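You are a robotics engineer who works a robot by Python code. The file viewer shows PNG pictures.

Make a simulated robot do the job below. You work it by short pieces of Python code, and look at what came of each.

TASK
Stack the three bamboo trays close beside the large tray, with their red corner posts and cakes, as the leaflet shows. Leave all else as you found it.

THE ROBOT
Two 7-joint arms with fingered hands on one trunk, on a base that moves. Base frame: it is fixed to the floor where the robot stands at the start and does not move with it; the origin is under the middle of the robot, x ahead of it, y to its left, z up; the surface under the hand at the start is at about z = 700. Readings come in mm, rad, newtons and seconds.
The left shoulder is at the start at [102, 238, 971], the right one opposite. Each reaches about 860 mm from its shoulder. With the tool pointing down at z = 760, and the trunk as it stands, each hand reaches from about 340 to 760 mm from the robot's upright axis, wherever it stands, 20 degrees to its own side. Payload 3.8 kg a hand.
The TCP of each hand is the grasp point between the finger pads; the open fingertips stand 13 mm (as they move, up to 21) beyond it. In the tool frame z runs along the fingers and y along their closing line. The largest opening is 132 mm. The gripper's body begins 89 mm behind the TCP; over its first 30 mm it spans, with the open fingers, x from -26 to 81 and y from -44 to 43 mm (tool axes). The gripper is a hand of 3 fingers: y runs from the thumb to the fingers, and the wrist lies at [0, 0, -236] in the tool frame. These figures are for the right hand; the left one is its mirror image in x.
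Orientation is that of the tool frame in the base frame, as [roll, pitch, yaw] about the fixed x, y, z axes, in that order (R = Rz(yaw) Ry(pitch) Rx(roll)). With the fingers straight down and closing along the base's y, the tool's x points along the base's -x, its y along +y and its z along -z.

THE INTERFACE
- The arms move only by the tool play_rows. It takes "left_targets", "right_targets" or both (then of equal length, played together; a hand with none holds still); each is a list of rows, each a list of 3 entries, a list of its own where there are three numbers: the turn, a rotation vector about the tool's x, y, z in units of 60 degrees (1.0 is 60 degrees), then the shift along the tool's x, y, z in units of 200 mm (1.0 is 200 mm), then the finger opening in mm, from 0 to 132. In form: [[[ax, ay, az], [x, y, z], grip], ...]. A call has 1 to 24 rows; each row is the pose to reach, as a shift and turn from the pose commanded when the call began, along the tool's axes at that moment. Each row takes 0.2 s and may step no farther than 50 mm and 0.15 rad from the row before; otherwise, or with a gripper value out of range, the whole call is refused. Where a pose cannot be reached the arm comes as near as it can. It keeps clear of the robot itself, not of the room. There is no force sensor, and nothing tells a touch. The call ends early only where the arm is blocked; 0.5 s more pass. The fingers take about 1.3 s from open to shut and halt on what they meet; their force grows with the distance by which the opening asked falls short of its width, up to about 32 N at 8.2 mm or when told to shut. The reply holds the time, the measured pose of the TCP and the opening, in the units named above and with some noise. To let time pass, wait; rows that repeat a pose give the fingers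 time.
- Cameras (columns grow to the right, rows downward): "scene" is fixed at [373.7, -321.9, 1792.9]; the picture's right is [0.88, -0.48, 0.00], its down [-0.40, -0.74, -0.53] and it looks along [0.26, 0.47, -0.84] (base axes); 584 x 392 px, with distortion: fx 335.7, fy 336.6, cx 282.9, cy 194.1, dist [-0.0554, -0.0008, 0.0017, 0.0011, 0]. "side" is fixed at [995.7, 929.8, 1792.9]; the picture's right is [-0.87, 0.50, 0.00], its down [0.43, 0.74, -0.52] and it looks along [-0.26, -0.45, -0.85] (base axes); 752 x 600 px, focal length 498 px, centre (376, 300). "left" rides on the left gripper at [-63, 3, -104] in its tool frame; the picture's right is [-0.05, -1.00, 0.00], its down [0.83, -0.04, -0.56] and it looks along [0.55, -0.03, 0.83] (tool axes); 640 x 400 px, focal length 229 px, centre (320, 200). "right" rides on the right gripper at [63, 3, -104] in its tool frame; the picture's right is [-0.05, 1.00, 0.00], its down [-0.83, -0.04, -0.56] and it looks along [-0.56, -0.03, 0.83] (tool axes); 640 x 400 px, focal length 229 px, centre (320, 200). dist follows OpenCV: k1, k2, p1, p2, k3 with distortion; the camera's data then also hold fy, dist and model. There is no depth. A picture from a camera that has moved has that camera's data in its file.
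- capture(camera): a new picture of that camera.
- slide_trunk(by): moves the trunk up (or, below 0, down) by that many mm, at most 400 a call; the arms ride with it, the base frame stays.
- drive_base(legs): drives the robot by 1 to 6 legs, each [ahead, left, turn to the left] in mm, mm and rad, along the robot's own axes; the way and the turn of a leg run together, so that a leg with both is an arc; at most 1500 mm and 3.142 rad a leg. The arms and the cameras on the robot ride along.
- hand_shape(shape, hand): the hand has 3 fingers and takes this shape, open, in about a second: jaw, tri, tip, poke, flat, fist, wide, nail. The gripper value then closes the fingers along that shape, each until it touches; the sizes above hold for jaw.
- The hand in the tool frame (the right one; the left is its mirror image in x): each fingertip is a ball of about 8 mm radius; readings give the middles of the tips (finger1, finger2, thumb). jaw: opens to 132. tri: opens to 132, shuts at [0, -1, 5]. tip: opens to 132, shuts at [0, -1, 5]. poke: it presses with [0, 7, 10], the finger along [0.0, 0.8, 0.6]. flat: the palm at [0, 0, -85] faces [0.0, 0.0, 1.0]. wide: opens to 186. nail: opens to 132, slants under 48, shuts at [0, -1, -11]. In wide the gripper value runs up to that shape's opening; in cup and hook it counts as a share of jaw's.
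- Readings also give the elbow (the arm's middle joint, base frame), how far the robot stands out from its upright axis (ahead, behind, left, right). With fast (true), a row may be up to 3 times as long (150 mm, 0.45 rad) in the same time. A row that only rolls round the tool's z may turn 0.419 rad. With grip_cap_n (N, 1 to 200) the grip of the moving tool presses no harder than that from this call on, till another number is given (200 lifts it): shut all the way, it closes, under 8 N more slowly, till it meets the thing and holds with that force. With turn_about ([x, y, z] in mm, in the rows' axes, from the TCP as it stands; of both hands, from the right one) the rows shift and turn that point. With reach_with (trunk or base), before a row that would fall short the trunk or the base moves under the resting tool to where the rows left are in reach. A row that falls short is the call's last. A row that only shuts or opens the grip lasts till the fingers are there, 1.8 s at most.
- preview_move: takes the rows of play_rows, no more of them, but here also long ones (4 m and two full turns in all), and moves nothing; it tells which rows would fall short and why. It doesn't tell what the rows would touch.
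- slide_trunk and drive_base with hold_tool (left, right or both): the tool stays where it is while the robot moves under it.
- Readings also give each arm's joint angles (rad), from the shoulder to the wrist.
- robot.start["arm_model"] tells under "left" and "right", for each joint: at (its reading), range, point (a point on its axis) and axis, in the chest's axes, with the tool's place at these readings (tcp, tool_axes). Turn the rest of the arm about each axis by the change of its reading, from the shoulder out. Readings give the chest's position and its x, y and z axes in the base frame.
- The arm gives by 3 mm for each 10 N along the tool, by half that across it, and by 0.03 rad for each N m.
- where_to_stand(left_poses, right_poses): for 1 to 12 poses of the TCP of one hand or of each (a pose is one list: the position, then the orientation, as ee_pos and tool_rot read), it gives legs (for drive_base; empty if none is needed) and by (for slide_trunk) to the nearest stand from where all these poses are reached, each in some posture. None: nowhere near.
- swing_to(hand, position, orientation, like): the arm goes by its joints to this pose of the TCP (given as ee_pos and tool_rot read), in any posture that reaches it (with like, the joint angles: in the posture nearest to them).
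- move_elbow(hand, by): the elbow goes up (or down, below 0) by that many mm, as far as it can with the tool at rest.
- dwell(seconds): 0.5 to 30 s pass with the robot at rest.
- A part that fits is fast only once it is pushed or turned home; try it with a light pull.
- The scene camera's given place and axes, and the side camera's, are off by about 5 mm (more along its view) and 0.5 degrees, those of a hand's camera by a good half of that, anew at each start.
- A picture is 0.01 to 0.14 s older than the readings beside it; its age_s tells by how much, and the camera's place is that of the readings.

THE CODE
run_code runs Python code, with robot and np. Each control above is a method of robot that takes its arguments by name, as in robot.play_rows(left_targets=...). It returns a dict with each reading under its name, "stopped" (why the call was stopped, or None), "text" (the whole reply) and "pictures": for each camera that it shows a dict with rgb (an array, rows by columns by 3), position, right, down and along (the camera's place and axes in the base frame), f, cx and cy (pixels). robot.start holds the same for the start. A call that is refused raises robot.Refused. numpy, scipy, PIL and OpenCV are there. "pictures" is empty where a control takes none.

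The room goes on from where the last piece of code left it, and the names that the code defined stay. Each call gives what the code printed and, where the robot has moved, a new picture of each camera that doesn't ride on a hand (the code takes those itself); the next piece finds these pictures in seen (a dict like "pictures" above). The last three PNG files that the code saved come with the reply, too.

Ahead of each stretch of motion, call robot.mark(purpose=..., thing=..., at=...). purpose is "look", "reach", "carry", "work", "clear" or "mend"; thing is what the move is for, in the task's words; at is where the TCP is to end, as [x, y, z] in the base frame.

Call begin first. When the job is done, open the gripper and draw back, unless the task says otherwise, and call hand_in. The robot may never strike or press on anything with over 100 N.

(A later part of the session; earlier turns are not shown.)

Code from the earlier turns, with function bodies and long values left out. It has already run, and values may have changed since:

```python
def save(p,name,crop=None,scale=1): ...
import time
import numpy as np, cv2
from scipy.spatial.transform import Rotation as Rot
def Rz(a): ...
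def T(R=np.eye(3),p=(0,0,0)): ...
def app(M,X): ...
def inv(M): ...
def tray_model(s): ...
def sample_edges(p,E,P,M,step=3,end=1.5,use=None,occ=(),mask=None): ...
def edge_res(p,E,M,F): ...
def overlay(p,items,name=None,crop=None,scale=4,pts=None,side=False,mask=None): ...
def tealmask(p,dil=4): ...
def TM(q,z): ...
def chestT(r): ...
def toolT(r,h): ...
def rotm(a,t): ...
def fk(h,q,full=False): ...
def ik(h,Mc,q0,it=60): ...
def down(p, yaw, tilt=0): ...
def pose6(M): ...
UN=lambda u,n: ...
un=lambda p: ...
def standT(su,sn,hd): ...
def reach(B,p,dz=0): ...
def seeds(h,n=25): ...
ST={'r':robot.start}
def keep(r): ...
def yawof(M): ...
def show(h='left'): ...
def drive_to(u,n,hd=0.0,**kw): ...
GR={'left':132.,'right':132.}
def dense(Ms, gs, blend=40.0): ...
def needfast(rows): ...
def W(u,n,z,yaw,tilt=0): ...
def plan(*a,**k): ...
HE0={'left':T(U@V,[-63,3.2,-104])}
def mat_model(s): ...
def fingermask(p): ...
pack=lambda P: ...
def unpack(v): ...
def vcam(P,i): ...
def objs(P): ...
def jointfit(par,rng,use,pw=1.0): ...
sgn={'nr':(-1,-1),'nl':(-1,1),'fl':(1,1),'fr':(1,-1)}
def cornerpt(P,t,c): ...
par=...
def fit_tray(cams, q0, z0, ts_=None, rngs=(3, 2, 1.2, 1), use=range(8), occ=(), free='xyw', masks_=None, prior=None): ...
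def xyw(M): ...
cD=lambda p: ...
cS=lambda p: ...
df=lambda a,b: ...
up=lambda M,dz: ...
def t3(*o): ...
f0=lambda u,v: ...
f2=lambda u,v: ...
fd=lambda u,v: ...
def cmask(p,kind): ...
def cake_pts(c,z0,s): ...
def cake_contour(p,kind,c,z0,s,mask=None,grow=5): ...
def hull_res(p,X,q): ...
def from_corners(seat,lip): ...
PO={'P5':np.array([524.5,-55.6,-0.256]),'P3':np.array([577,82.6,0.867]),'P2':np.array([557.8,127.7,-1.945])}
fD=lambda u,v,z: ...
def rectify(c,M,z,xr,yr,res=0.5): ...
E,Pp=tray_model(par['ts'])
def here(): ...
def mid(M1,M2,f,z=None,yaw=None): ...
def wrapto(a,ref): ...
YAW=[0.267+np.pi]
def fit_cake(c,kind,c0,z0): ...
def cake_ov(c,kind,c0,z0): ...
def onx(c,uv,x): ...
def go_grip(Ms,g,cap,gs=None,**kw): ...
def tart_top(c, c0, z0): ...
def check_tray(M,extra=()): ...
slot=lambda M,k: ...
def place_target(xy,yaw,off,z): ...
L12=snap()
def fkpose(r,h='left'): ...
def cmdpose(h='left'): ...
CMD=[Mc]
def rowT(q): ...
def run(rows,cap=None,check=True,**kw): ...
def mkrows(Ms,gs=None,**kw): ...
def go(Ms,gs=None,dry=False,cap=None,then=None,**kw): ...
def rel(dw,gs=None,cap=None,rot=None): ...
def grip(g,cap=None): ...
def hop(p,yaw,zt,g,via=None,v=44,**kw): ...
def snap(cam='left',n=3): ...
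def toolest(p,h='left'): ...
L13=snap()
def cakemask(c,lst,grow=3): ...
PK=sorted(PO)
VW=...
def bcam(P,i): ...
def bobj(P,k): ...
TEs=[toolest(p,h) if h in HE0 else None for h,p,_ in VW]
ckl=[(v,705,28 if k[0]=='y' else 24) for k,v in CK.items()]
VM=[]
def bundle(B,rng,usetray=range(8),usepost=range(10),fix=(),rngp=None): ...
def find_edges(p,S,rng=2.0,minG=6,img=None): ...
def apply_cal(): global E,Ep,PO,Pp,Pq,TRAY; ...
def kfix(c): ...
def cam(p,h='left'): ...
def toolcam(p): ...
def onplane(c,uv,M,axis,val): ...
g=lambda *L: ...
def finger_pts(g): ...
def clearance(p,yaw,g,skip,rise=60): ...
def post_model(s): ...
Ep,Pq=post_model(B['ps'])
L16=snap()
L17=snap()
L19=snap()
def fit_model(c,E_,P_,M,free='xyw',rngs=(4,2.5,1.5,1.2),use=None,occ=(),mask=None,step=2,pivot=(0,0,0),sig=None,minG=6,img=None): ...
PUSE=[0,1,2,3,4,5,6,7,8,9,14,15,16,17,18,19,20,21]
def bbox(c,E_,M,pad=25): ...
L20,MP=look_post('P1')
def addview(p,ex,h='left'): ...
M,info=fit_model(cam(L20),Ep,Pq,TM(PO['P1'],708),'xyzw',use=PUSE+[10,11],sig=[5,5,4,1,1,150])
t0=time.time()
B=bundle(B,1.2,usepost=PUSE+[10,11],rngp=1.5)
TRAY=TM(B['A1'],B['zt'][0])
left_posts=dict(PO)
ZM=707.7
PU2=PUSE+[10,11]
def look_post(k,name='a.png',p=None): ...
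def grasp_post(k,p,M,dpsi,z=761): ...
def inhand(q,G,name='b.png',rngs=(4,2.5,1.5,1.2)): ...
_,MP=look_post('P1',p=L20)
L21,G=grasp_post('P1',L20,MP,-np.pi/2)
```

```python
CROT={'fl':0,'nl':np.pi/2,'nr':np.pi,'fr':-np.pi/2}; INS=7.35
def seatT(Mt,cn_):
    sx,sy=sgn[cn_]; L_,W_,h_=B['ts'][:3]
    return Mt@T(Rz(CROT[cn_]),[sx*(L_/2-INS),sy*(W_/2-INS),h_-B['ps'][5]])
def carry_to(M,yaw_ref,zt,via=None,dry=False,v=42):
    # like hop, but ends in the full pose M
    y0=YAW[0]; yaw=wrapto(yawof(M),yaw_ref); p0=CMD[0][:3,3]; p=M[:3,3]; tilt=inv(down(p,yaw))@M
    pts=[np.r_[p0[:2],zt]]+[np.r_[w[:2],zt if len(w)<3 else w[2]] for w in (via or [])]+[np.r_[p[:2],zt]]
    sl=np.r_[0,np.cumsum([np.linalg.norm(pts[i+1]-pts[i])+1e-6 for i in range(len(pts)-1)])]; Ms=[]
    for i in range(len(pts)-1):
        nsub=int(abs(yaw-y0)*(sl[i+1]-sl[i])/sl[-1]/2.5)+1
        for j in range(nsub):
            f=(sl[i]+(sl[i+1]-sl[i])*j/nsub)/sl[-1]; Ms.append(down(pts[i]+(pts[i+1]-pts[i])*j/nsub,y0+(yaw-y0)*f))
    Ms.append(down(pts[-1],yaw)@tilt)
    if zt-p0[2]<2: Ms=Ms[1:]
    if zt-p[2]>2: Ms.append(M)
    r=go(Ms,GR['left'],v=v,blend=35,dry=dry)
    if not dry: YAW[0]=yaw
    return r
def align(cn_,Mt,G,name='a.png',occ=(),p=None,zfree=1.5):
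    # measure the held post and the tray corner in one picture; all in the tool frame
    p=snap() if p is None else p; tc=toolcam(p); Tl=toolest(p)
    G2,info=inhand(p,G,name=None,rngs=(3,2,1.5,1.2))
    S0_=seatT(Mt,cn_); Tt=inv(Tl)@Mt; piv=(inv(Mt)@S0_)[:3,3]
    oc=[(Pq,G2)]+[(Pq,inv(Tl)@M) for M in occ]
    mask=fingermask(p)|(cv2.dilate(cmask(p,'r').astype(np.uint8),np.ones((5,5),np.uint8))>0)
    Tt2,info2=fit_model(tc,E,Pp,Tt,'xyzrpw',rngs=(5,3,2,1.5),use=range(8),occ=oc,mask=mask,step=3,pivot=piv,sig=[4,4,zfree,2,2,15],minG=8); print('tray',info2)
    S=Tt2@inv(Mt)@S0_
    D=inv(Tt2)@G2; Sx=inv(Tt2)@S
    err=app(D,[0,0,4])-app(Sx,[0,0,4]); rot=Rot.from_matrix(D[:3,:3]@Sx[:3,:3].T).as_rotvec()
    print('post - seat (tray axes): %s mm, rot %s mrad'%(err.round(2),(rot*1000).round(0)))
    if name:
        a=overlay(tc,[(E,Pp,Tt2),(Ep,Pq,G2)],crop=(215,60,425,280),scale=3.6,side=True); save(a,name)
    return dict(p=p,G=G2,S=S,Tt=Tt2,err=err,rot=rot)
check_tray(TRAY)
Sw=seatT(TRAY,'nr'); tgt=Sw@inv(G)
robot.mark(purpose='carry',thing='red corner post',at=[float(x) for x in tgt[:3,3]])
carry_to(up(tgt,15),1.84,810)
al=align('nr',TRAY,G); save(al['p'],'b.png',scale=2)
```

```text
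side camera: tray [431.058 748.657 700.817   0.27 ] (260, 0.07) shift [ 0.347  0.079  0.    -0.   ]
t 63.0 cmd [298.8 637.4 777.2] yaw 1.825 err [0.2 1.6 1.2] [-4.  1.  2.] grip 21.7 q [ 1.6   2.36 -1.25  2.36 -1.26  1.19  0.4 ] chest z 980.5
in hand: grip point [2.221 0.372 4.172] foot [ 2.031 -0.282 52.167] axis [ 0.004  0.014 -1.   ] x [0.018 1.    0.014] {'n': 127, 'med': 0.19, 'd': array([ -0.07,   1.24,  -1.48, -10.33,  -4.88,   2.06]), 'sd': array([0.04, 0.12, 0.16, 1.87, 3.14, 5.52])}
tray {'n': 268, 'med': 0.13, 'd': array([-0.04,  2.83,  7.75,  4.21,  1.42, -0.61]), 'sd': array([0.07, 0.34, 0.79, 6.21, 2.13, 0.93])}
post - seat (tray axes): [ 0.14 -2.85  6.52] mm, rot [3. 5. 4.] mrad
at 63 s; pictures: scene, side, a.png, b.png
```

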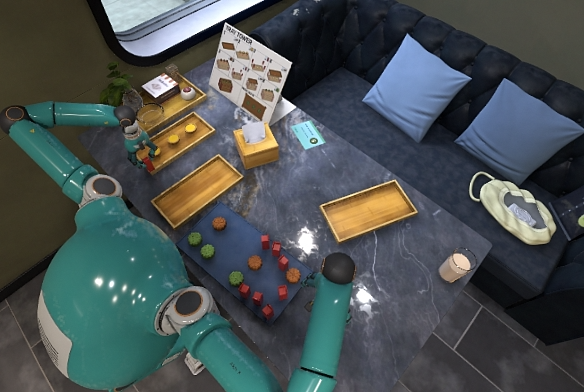

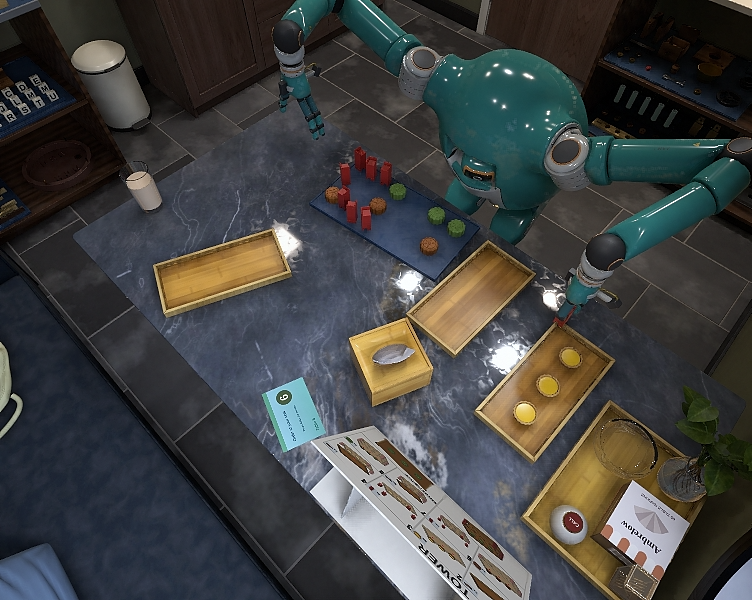

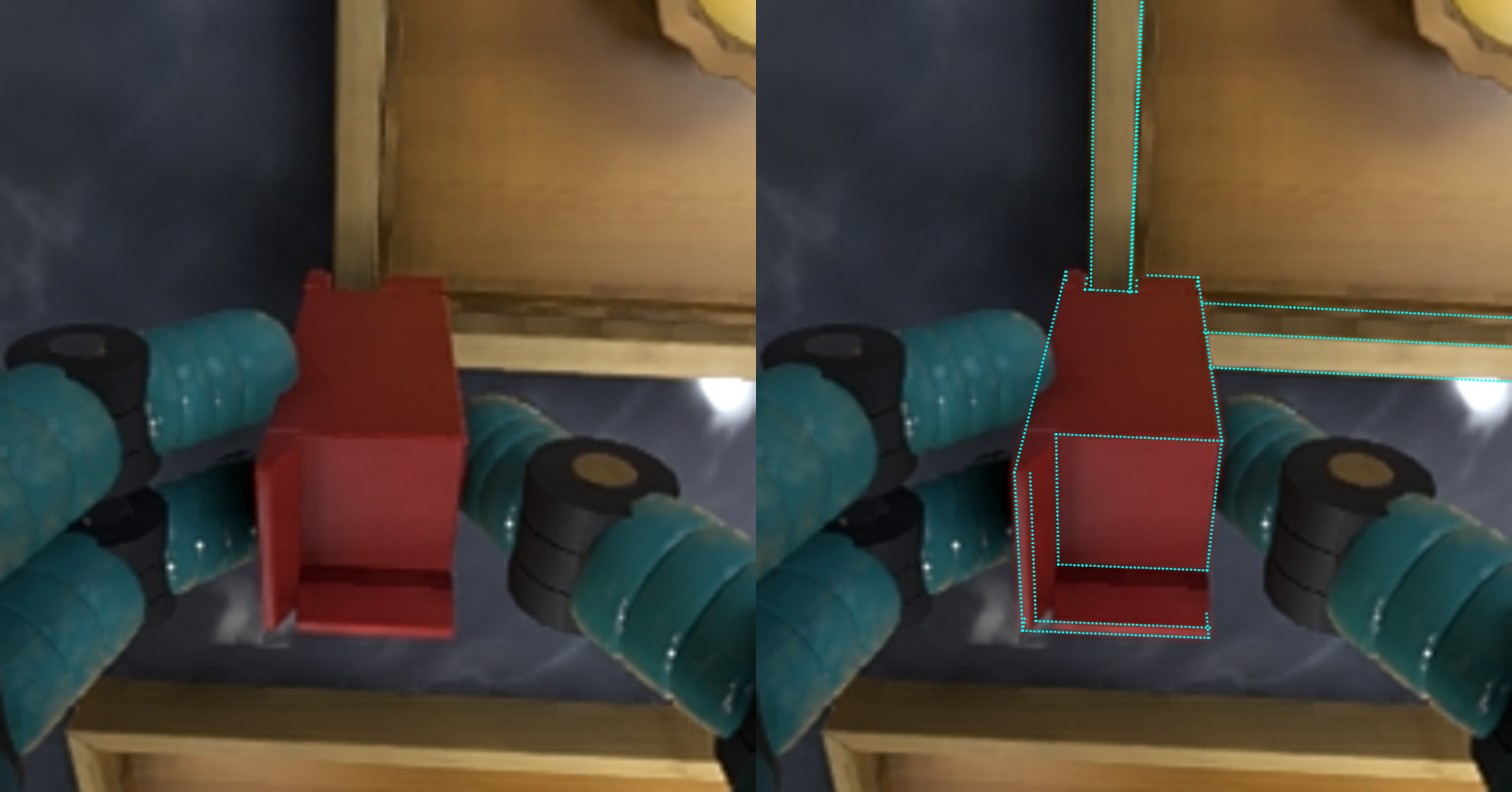

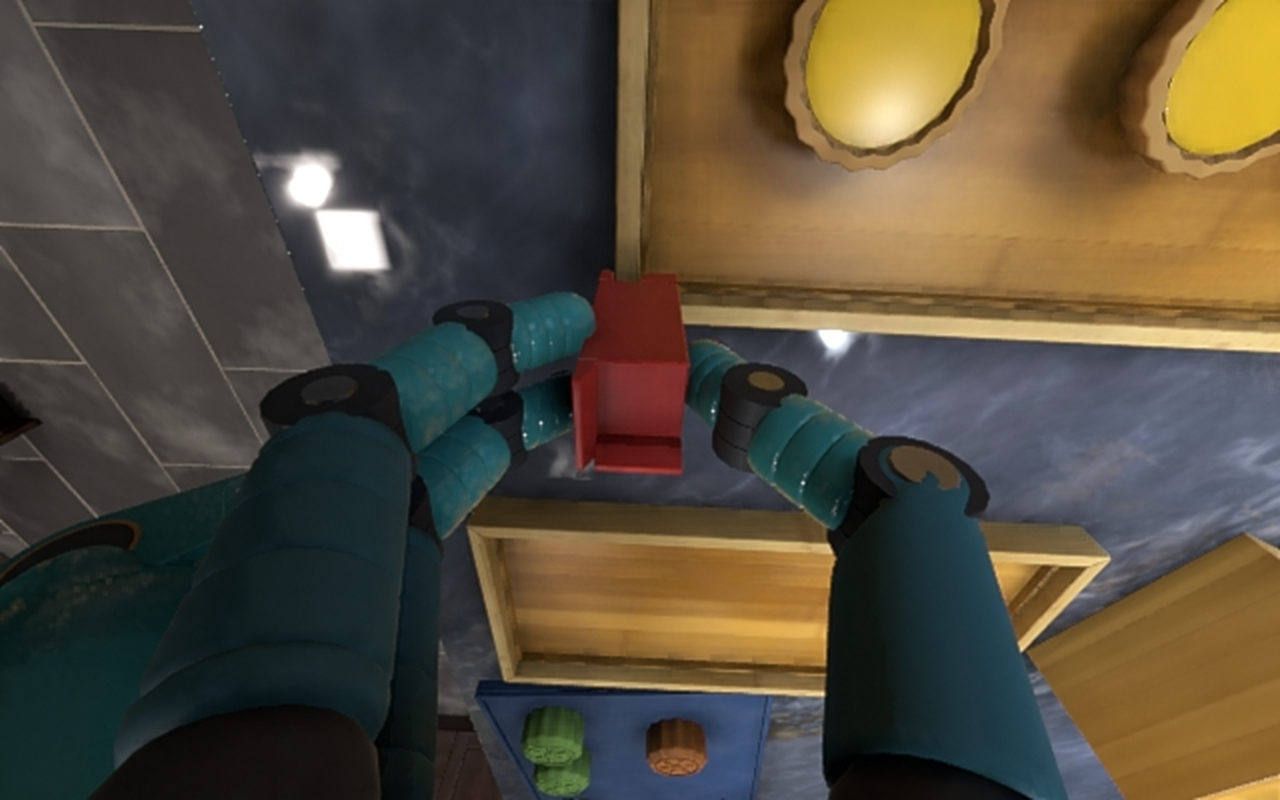

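```python
B['ts'][3]=7.55; B['ts'][0]=329.8; B['ts'][1]=160.9; E,Pp=tray_model(B['ts']); par['ts']=B['ts']
INS=7.35
def inhand(q,G,name='b.png',rngs=(4,2.5,1.5,1.2),zf=None):
    tc=toolcam(q)
    if zf is not None:
        G=G.copy(); o=tc['position']; f=G[:3,3]; G[:3,3]=o+(f-o)*(zf-o[2])/(f[2]-o[2])
    G2,info=fit_model(tc,Ep,Pq,G,'xyrpw' if zf is not None else 'xyzrpw',use=PU2,pivot=(0,0,48),sig=[3,3,2,50,50,80],rngs=rngs)
    print('in hand: grip point',app(G2,[0,0,48]).round(2),'foot',G2[:3,3].round(2),'axis',G2[:2,2].round(3),'x',G2[:2,0].round(3),info['n'],info['med'])
    if name: overlay(tc,[(Ep,Pq,G2)],name,crop=bbox(tc,Ep,G2,30),scale=5,side=True)
    return G2,info
def align(cn_,Mt,G,name='a.png',occ=(),p=None,zf=52.):
    p=snap() if p is None else p; tc=toolcam(p); Tl=toolest(p)
    G2,info=inhand(p,G,name=None,rngs=(3,2,1.5,1.2),zf=zf)
    S0_=seatT(Mt,cn_); Tt=inv(Tl)@Mt; piv=(inv(Mt)@S0_)[:3,3]
    oc=[(Pq,G2)]+[(Pq,inv(Tl)@M) for M in occ]
    mask=fingermask(p)|(cv2.dilate(cmask(p,'r').astype(np.uint8),np.ones((5,5),np.uint8))>0)
    Tt2,info2=fit_model(tc,E,Pp,Tt,'xyw',rngs=(4,3,2,1.5),use=range(8),occ=oc,mask=mask,step=3,pivot=piv,sig=[4,4,1,2,2,15],minG=8); print('tray',info2)
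    S=Tt2@inv(Mt)@S0_; D=inv(Tt2)@G2; Sx=inv(Tt2)@S
    err=app(D,[0,0,4])-app(Sx,[0,0,4]); rot=Rot.from_matrix(D[:3,:3]@Sx[:3,:3].T).as_rotvec()
    print('post - seat (tray axes): %s mm, rot %s mrad'%(err.round(2),(rot*1000).round(0)))
    if name: overlay(tc,[(E,Pp,Tt2),(Ep,Pq,G2)],name,crop=(215,60,425,280),scale=3.6,side=True)
    return dict(p=p,G=G2,S=S,Tt=Tt2,err=err,rot=rot,Rw=Mt[:3,:3])
inhand(L21,G,name=None,zf=52)
for zf in (51,53,52): al=align('nr',TRAY,al['G'],p=al['p'],zf=zf)
```

```text
in hand: grip point [1.81 0.38 4.01] foot [ 1.76 -1.   51.99] axis [0.001 0.029] x [0.023 0.999] 138 0.33
in hand: grip point [1.3  0.51 3.  ] foot [ 1.73  0.15 51.  ] axis [-0.009  0.008] x [0.005 1.   ] 125 0.22
tray {'n': 270, 'med': 0.14, 'd': array([-0.29, -0.49,  0.04]), 'sd': array([0.04, 0.06, 0.38])}
post - seat (tray axes): [ 0.22  0.97 15.43] mm, rot [ -6.  13. -10.] mrad
in hand: grip point [2.8  0.25 5.  ] foot [ 2.34 -0.57 52.99] axis [0.01  0.017] x [0.024 1.   ] 124 0.25
tray {'n': 270, 'med': 0.14, 'd': array([-0.29, -0.49,  0.04]), 'sd': array([0.04, 0.06, 0.38])}
post - seat (tray axes): [ 0.86  0.29 13.43] mm, rot [12.  3.  9.] mrad
in hand: grip point [2.11 0.38 4.01] foot [ 1.98 -0.26 52.  ] axis [0.003 0.013] x [0.019 1.   ] 128 0.23
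tray {'n': 270, 'med': 0.14, 'd': array([-0.29, -0.49,  0.04]), 'sd': array([0.04, 0.06, 0.38])}
post - seat (tray axes): [ 0.58  0.67 14.42] mm, rot [6. 7. 4.] mrad
at 63 s; pictures: a.png
```

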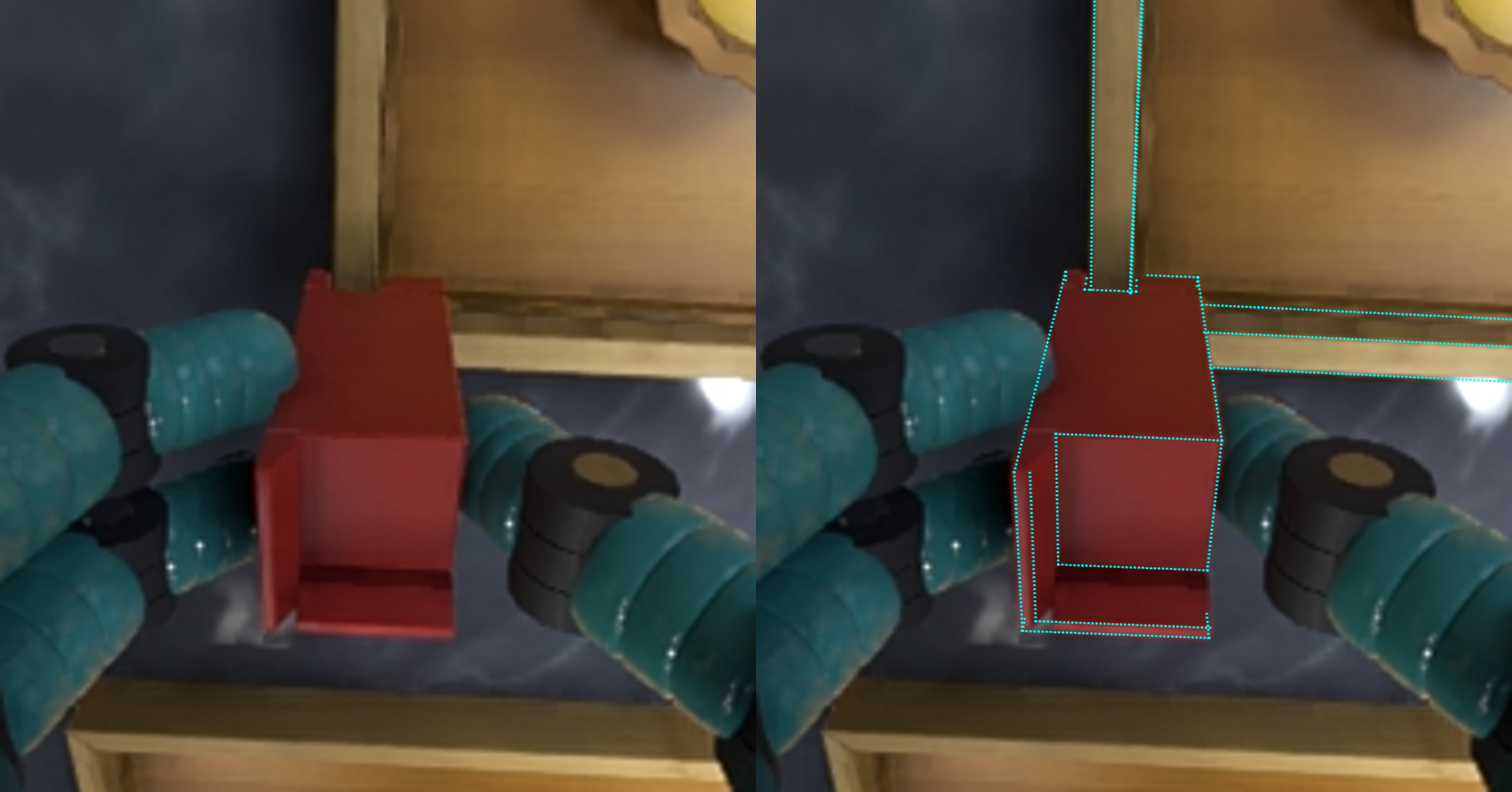

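```python
def insert(al,extra=1.5,rotfix=True):
    d=-al['Rw']@al['err']; dz=d[2]-extra
    w=-al['Rw']@al['rot']*[0,0,1] if rotfix else np.zeros(3)
    zs=[dz*0.28,dz*0.6,dz*0.85,dz]
    return rel([[d[0],d[1],z] for z in zs],rot=[w]*4)
insert(al)
al2=align('nr',TRAY,al['G'])
```

```text
t 64.0 cmd [298.4 636.6 761.3] yaw 1.821 err [-0.1  1.6  2.2] [-0. -1. -3.] grip 21.8 q [ 1.57  2.34 -1.28  2.37 -1.31  1.14  0.41] chest z 980.6
in hand: grip point [2.39 0.27 4.  ] foot [ 2.15 -0.94 51.99] axis [0.005 0.025] x [0.033 0.999] 123 0.25
tray {'n': 270, 'med': 0.16, 'd': array([-0.06, -0.02,  0.17]), 'sd': array([0.03, 0.05, 0.4 ])}
post - seat (tray axes): [ 0.26 -0.45 -0.86] mm, rot [11. -7. 10.] mrad
at 64 s; pictures: scene, side, a.png
```

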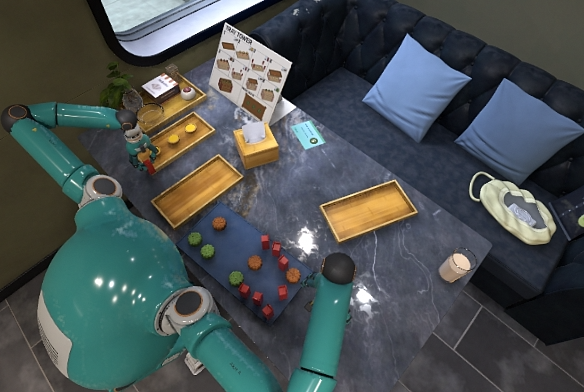

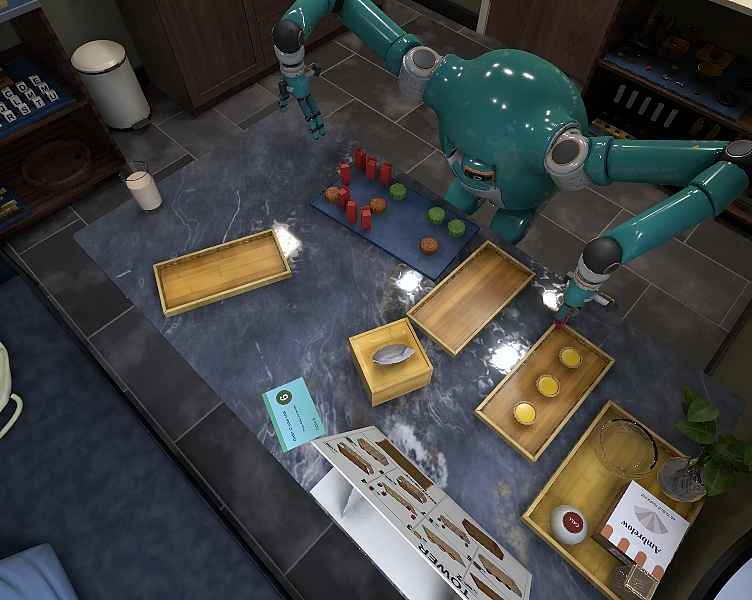

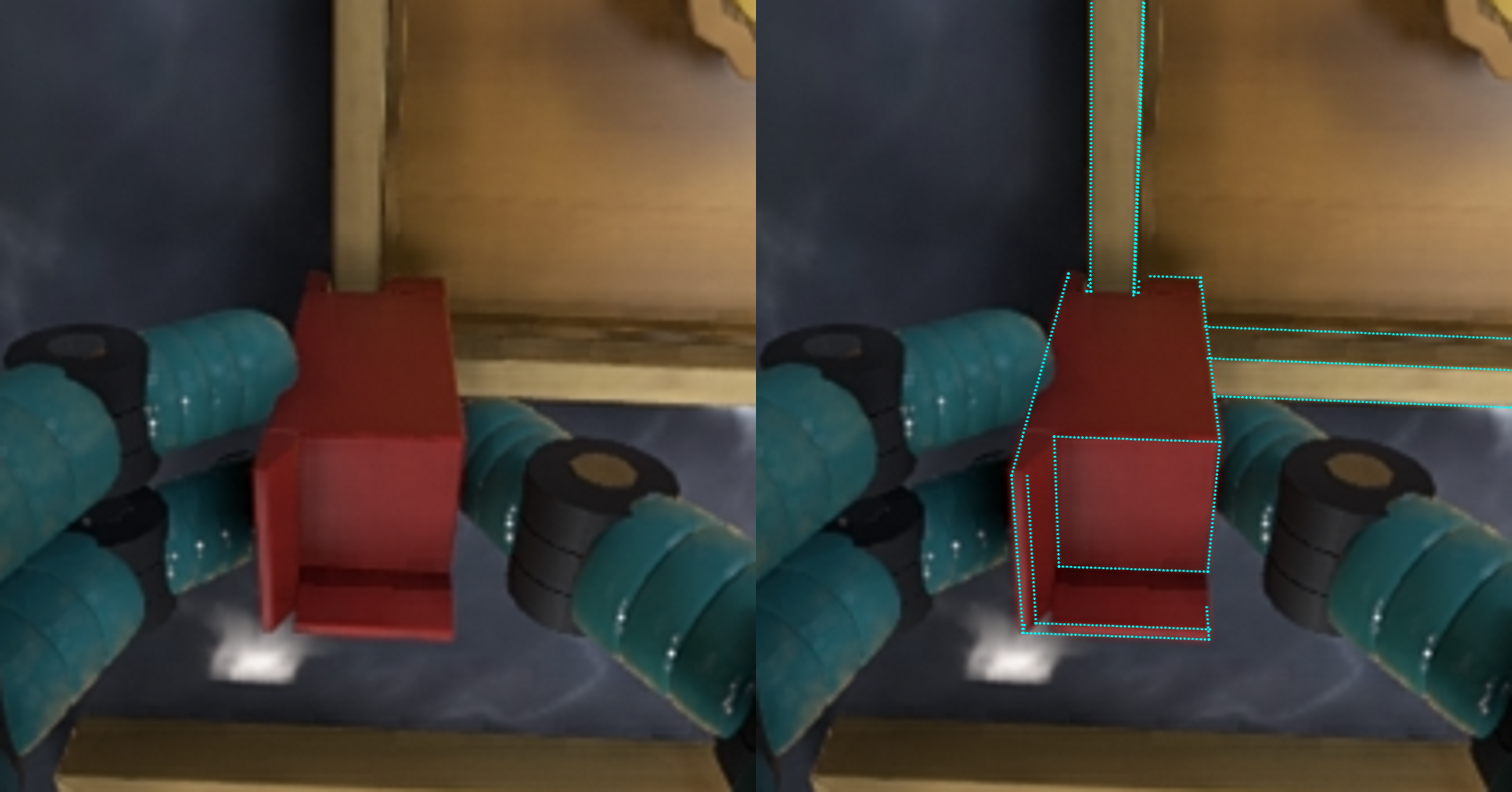

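```python
robot.mark(purpose='work',thing='red corner post',at=[float(x) for x in CMD[0][:3,3]])
rel([[0,0,-2.5],[0,0,-5],[0,0,-5]],cap=30)
al3=align('nr',TRAY,al2['G'],name='a.png'); inhand(al3['p'],al3['G'],name=None)
rel([[0,0,5],[0,0,10.5],[0,0,10.5]])
al4=align('nr',TRAY,al3['G'],name='b.png'); inhand(al4['p'],al4['G'],name=None)
```

```text
t 64.7 cmd [298.4 636.6 756.3] yaw 1.821 err [1.2 1.8 5.2] [-0. -1. -2.] grip 22.8 q [ 1.57  2.34 -1.28  2.37 -1.31  1.14  0.41] chest z 980.9
in hand: grip point [3.31 0.45 4.02] foot [ 2.92 -1.16 52.  ] axis [0.008 0.033] x [0.046 0.998] 136 0.38
tray {'n': 269, 'med': 0.15, 'd': array([1.08, 0.34, 1.13]), 'sd': array([0.03, 0.06, 0.41])}
post - seat (tray axes): [ 0.64 -1.15 -1.86] mm, rot [ 14. -16.  22.] mrad
in hand: grip point [2.33 0.66 2.63] foot [ 2.37 -0.62 50.61] axis [-0.001  0.027] x [0.03  0.999] 127 0.2
t 65.5 cmd [298.4 636.6 766.8] yaw 1.821 err [ 1.   0.4 -0.4] [-1.  2. -4.] grip 22.7 q [ 1.57  2.35 -1.26  2.37 -1.3   1.15  0.4 ] chest z 980.8
in hand: grip point [2.9  0.5  4.03] foot [ 2.12 -1.32 51.99] axis [0.016 0.038] x [0.041 0.998] 130 0.22
tray {'n': 270, 'med': 0.15, 'd': array([ 0.57, -0.54,  1.33]), 'sd': array([0.03, 0.05, 0.39])}
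post - seat (tray axes): [ 0.2  -0.78  3.17] mm, rot [ 22. -18.  16.] mrad
in hand: grip point [2.42 0.62 3.36] foot [ 1.87 -1.   51.33] axis [0.011 0.034] x [0.032 0.999] 127 0.21
at 65 s; pictures: scene, side, a.png, b.png
```

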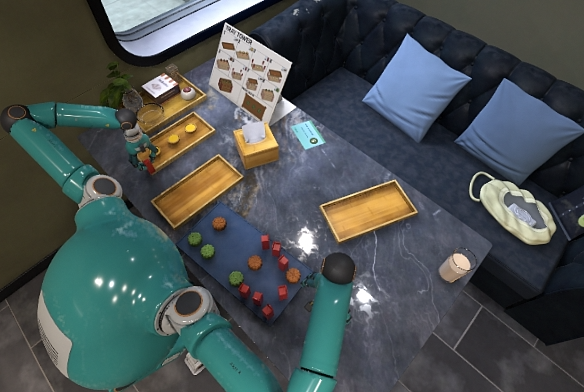

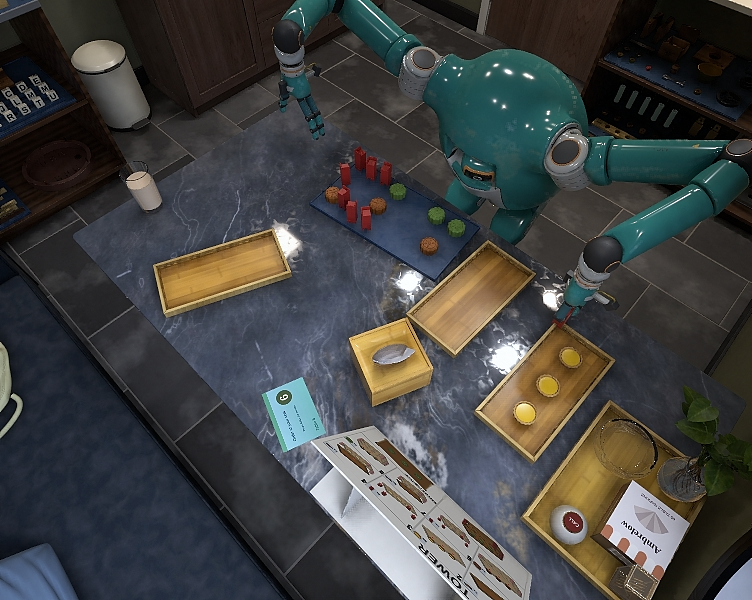

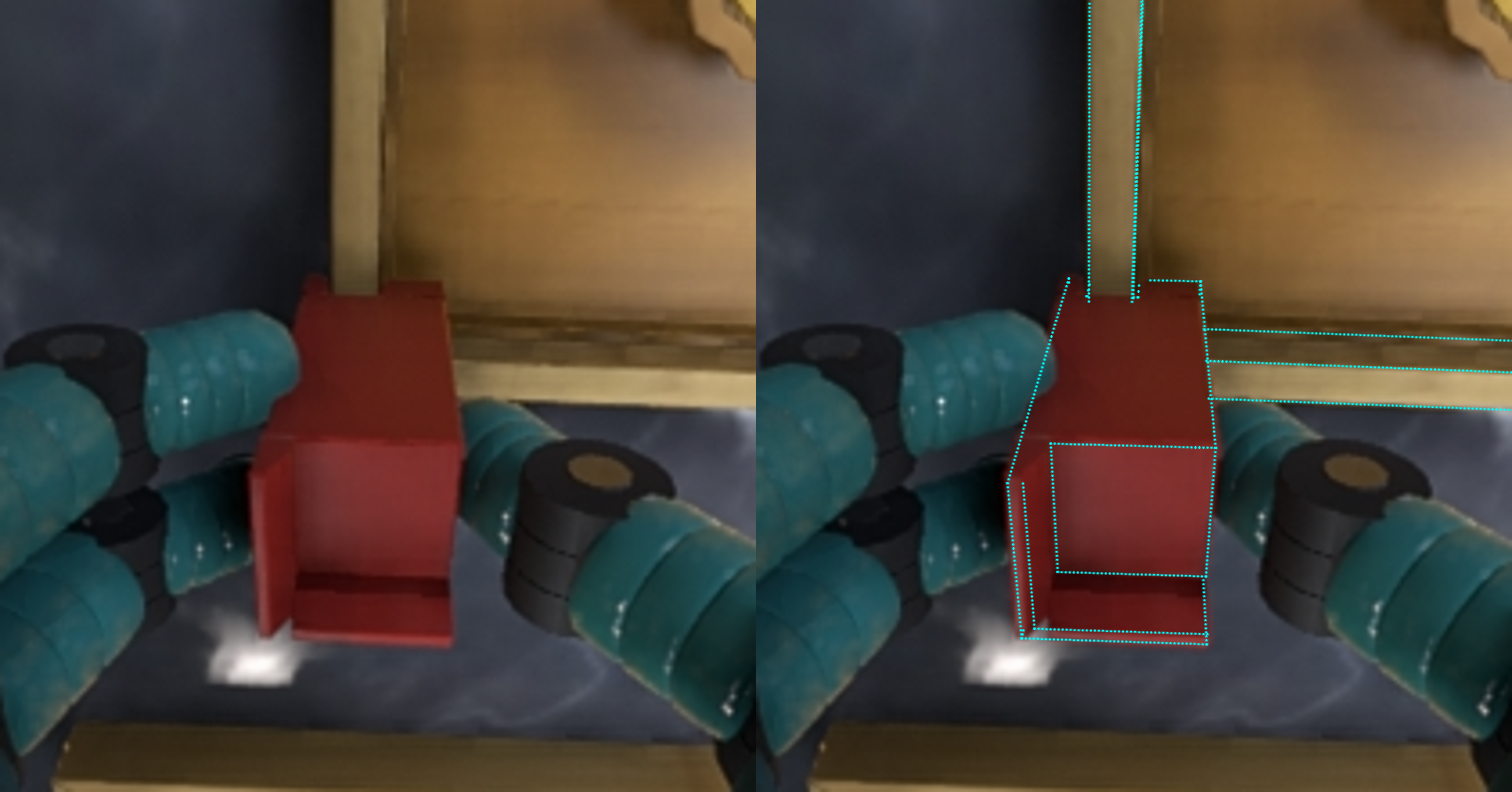

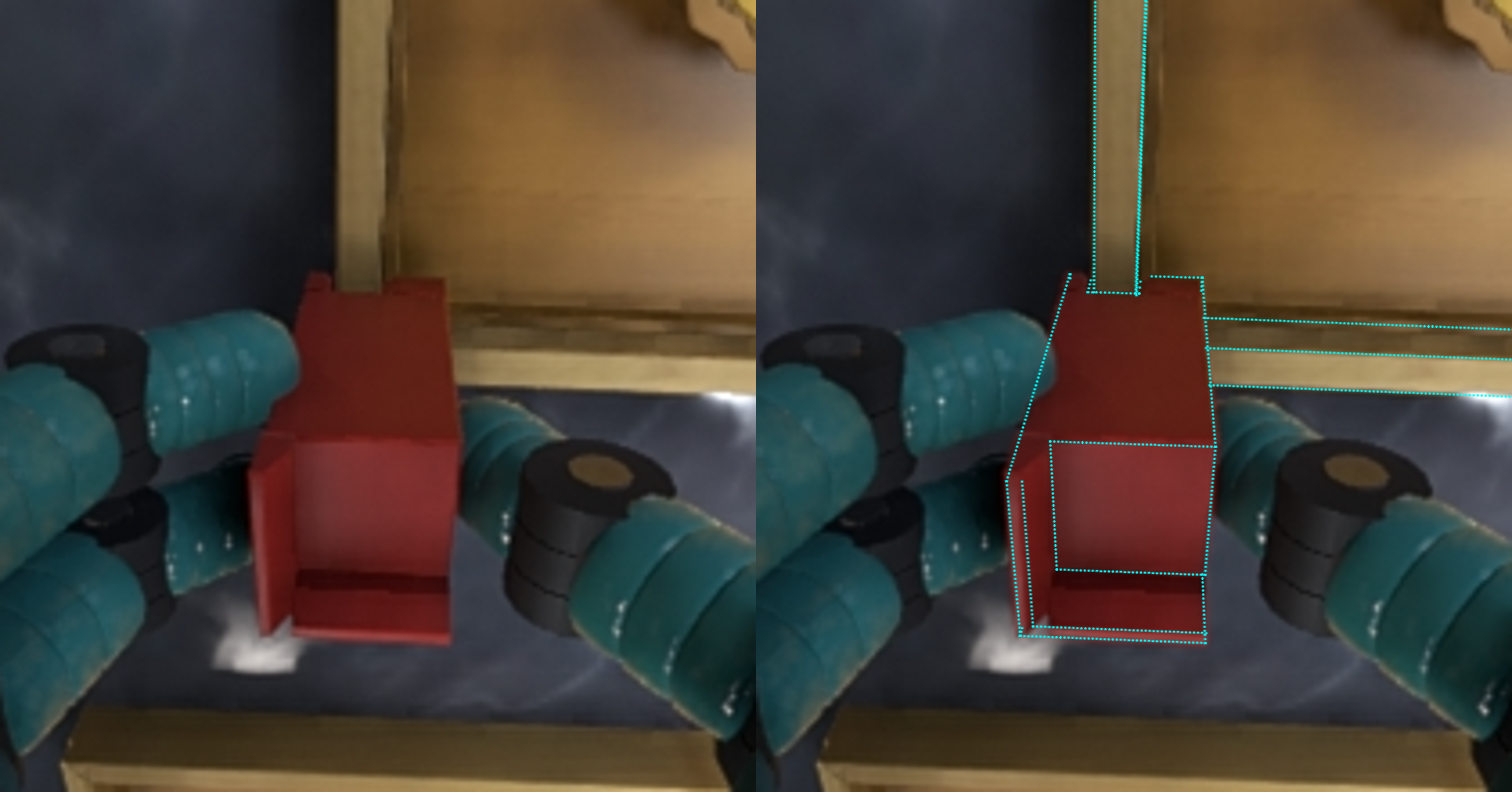

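```python
robot.mark(purpose='carry',thing='red corner post',at=[298,637,762])
rel([[-0.3,0,-3],[-0.3,0,-5]],cap=15)
robot.mark(purpose='clear',thing='red corner post',at=[298,637,762])
grip(42)
def after(cn_,Mt,G,name='a.png',occ=()):
    p=snap(); tc=toolcam(p); Tl=toolest(p); S0_=seatT(Mt,cn_); piv=(inv(Mt)@S0_)[:3,3]
    mask=fingermask(p)|(cv2.dilate(cmask(p,'r').astype(np.uint8),np.ones((5,5),np.uint8))>0)
    Tt,info=fit_model(tc,E,Pp,inv(Tl)@Mt,'xyw',rngs=(4,3,2,1.5),use=range(8),occ=[(Pq,G)]+[(Pq,inv(Tl)@M) for M in occ],mask=mask,step=3,pivot=piv,sig=[4,4,1,2,2,15],minG=8)
    S=Tt@inv(Mt)@S0_
    G1,i1=fit_model(tc,Ep,Pq,S,'xyzw',use=PU2,sig=[2,2,2,50,50,80],rngs=(3,2,1.5,1.2))
    d=inv(Tt)@G1; s_=inv(Tt)@S
    print('released post - seat',(d[:3,3]-s_[:3,3]).round(2),'yaw %.3f'%wrapto(xyw(d)[3]-xyw(s_)[3],0),i1['n'],i1['med'],'tray shift',info['d'])
    overlay(tc,[(E,Pp,Tt),(Ep,Pq,G1)],name,crop=(215,60,425,280),scale=3.6,side=True)
    return Mt@d,p
placed={}
placed['nr1'],_=after('nr',TRAY,al4['G'])
```

```text
t 66.3 cmd [298.1 636.6 761.8] yaw 1.821 err [-0.5  1.5  0.3] [-2.  0. -2.] grip 21.9 q [ 1.57  2.35 -1.27  2.37 -1.31  1.14  0.41] chest z 980.8
t 67.5 cmd [298.1 636.6 761.8] yaw 1.821 err [0.3 0.4 0.3] [-5.  1. -4.] grip 42.1 q [ 1.56  2.34 -1.27  2.37 -1.31  1.14  0.41] chest z 979.4
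released post - seat [-0.66 -0.4   0.45] yaw 0.000 149 0.3 tray shift [ 0.22 -0.32  0.38]
at 67 s; pictures: scene, side, a.png
```

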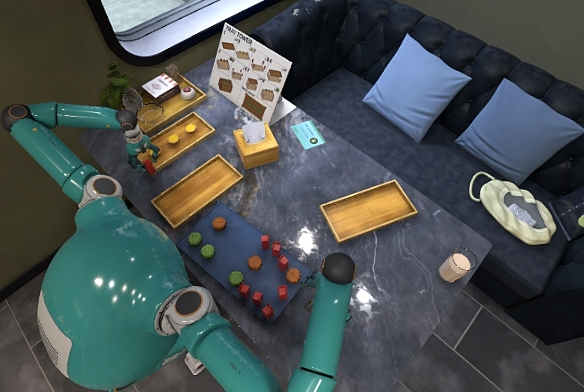

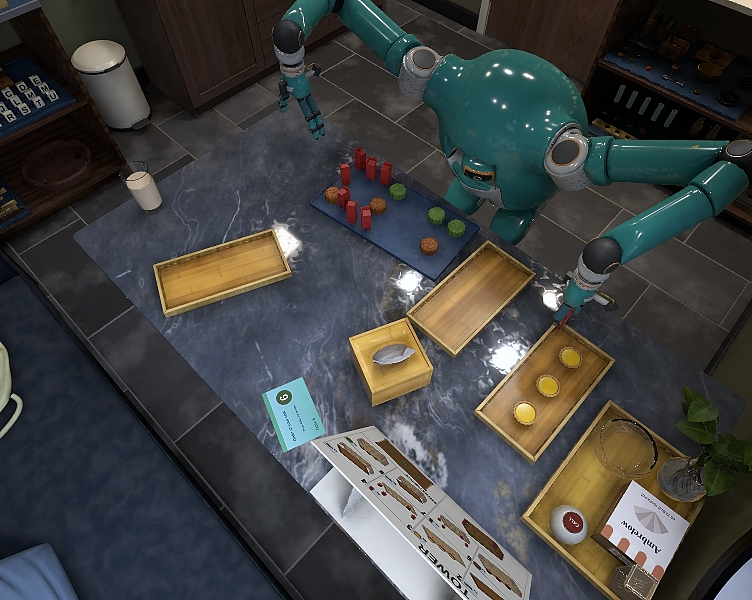

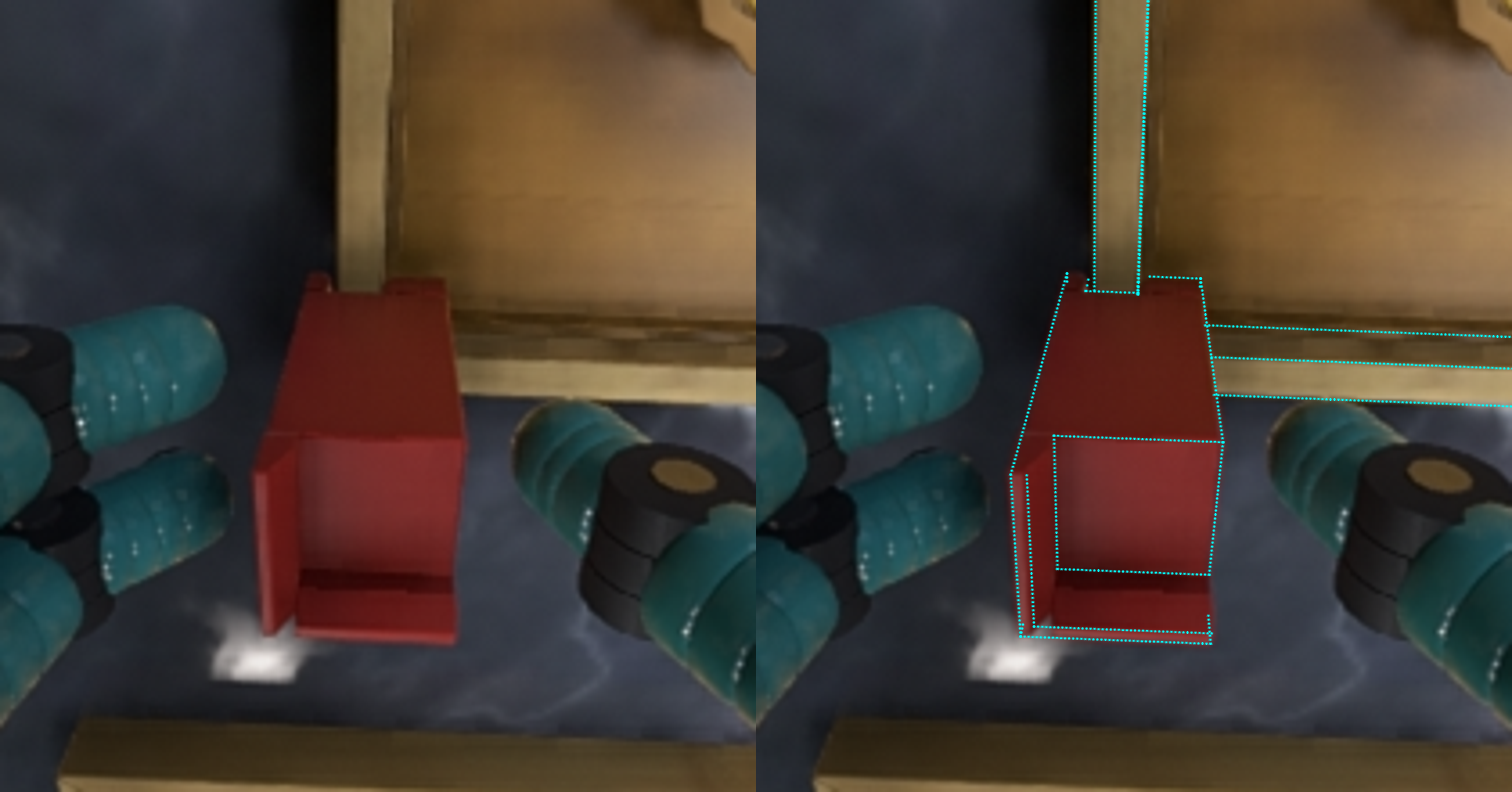

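```python
def fetch_post(k,dpsi,ref,zt=840,via=None,g=39):
    robot.mark(purpose='reach',thing='red corner post',at=[float(left_posts[k][0]),float(left_posts[k][1]),761])
    hop(np.r_[left_posts[k][:2],802],wrapto(left_posts[k][2]+dpsi,ref),zt,g,via=via,blend=38)
    p,M=look_post(k); 
    print('clearance',clearance(np.r_[M[:2,3],761],xyw(M)[3]+dpsi,g,k)); return p,M
p,M=fetch_post('P3',-np.pi/2,-0.7)
```

```text
t 72.4 cmd [576.1  82.6 802. ] yaw -0.712 err [-0.7 -0.3 -0.3] [ 1.  0. -5.] grip 40.2 q [ 2.24  0.22 -1.22  1.34 -1.55  1.68 -0.95] chest z 982.4
P3 [575.688  83.547 708.233   0.857] {'n': 140, 'med': 0.21, 'd': array([ 0.48,  0.96,  0.53, -1.7 ]), 'sd': array([0.04, 0.12, 0.24, 3.97])}
clearance (9.8, 'P4')
at 72 s; pictures: scene, side, a.png
```

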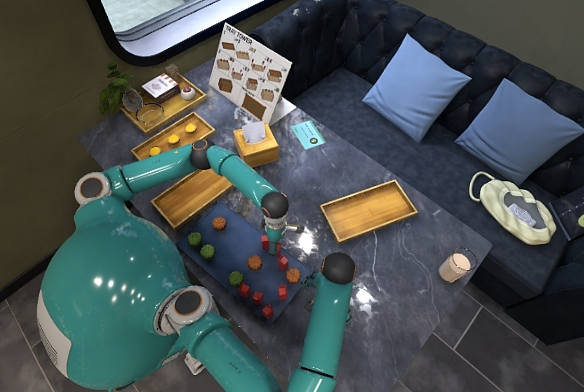

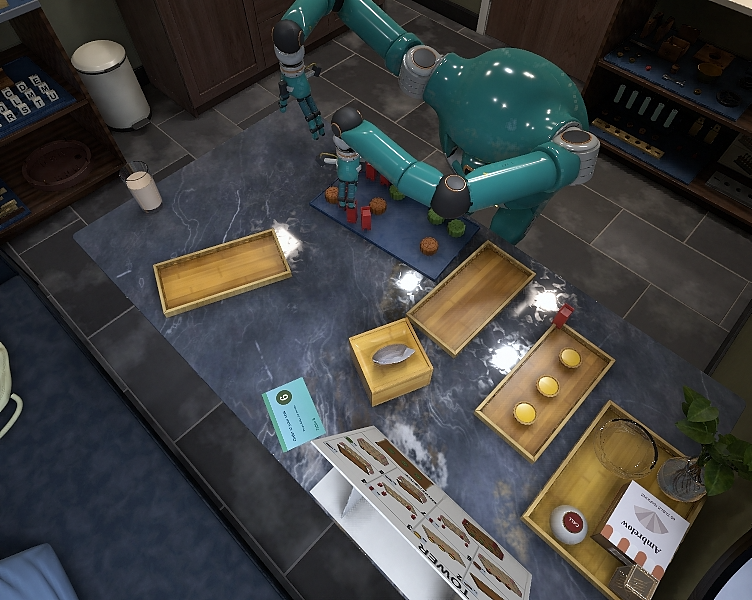

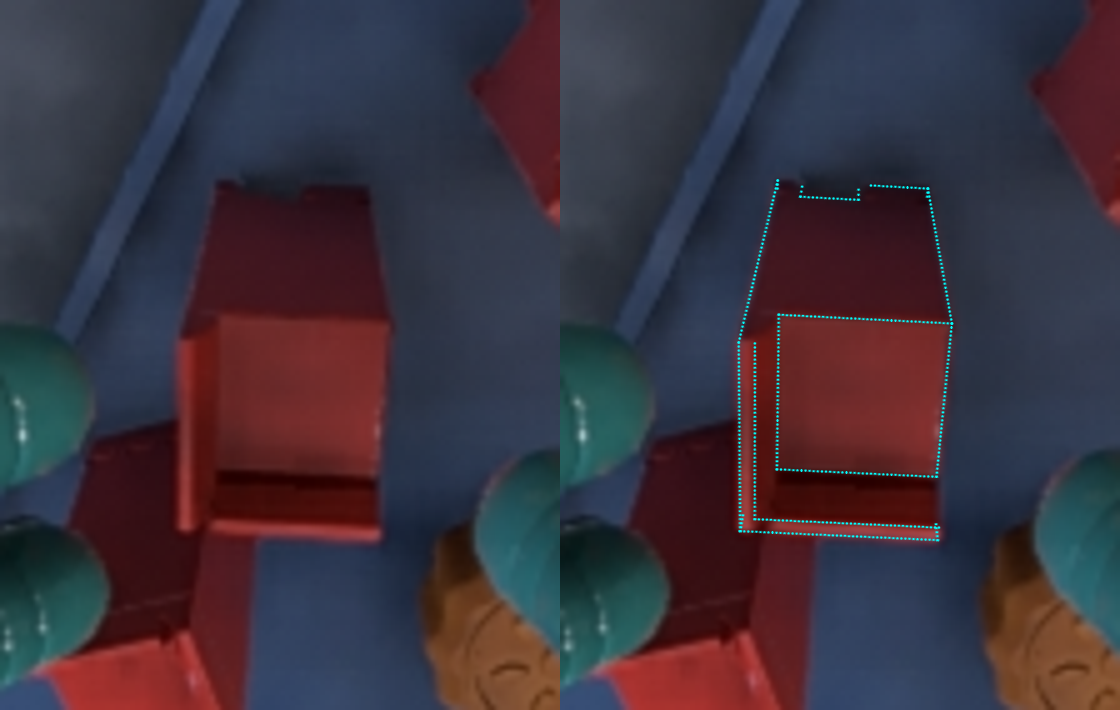

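```python
def grasp_post(k,p,M,dpsi,z=761):
    c=CMD[0][:2,3]+M[:2,3]-toolest(p)[:2,3]; yaw=wrapto(xyw(M)[3]+dpsi,YAW[0])
    go([down(np.r_[c,790],yaw),down(np.r_[c,z],yaw)],then=10,cap=15,v=20,blend=8); YAW[0]=yaw
    q=snap(); G=inv(toolest(q))@M
    Gf,info=inhand(q,G,name=None); zk=toolest(q)[2,3]-ZM; zf=0.5*(Gf[2,3]+0.8)+0.5*zk; print('foot depth: picture %.1f, readings %.1f'%(Gf[2,3],zk))
    G,info=inhand(q,Gf,zf=zf); del left_posts[k]
    assert 19<ST['r']['left_grip_width']<26 and info['med']<0.45
    return q,G
def bring(cn_,Mt,G,ref,zt,via=None,occ=()):
    tgt=seatT(Mt,cn_)@inv(G)
    robot.mark(purpose='carry',thing='red corner post',at=[float(x) for x in tgt[:3,3]])
    carry_to(up(tgt,15),ref,zt,via=via)
    return align(cn_,Mt,G,zf=G[2,3],occ=occ)
q,G=grasp_post('P3',p,M,-np.pi/2)
al=bring('nl',TRAY,G,0.27,862,via=[UN(545,300)],occ=list(placed.values()))
```

```text
t 74.6 cmd [576.2  83.6 761. ] yaw -0.714 err [ 0.1  0.4 -0.3] [-1. -4. -1.] grip 20.4 q [ 2.18  0.22 -1.27  1.36 -1.6   1.62 -0.95] chest z 982.4
in hand: grip point [-1.23 -0.06  4.86] foot [-0.62 -0.91 52.85] axis [-0.013  0.018] x [0.05  0.999] 136 0.18
foot depth: picture 52.9, readings 53.4
in hand: grip point [-0.82 -0.09  5.53] foot [-0.4  -0.99 53.52] axis [-0.009  0.019] x [0.05  0.999] 136 0.22
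t 79.8 cmd [258.5 776.8 780. ] yaw 0.220 err [-0.   2.1 -0.5] [ 2. -2. -3.] grip 19.7 q [ 1.78  2.41 -1.55  1.96 -1.26  1.24 -1.7 ] chest z 980.0
in hand: grip point [-1.44 -0.05  5.54] foot [-1.68 -2.15 53.49] axis [0.005 0.044] x [0.064 0.997] 106 0.25
tray {'n': 280, 'med': 0.34, 'd': array([ 1.31, -0.5 ,  1.22]), 'sd': array([0.07, 0.05, 0.81])}
post - seat (tray axes): [ 0.11  0.58 14.82] mm, rot [-24. -14.   8.] mrad
at 80 s; pictures: scene, side, b.png, a.png
```

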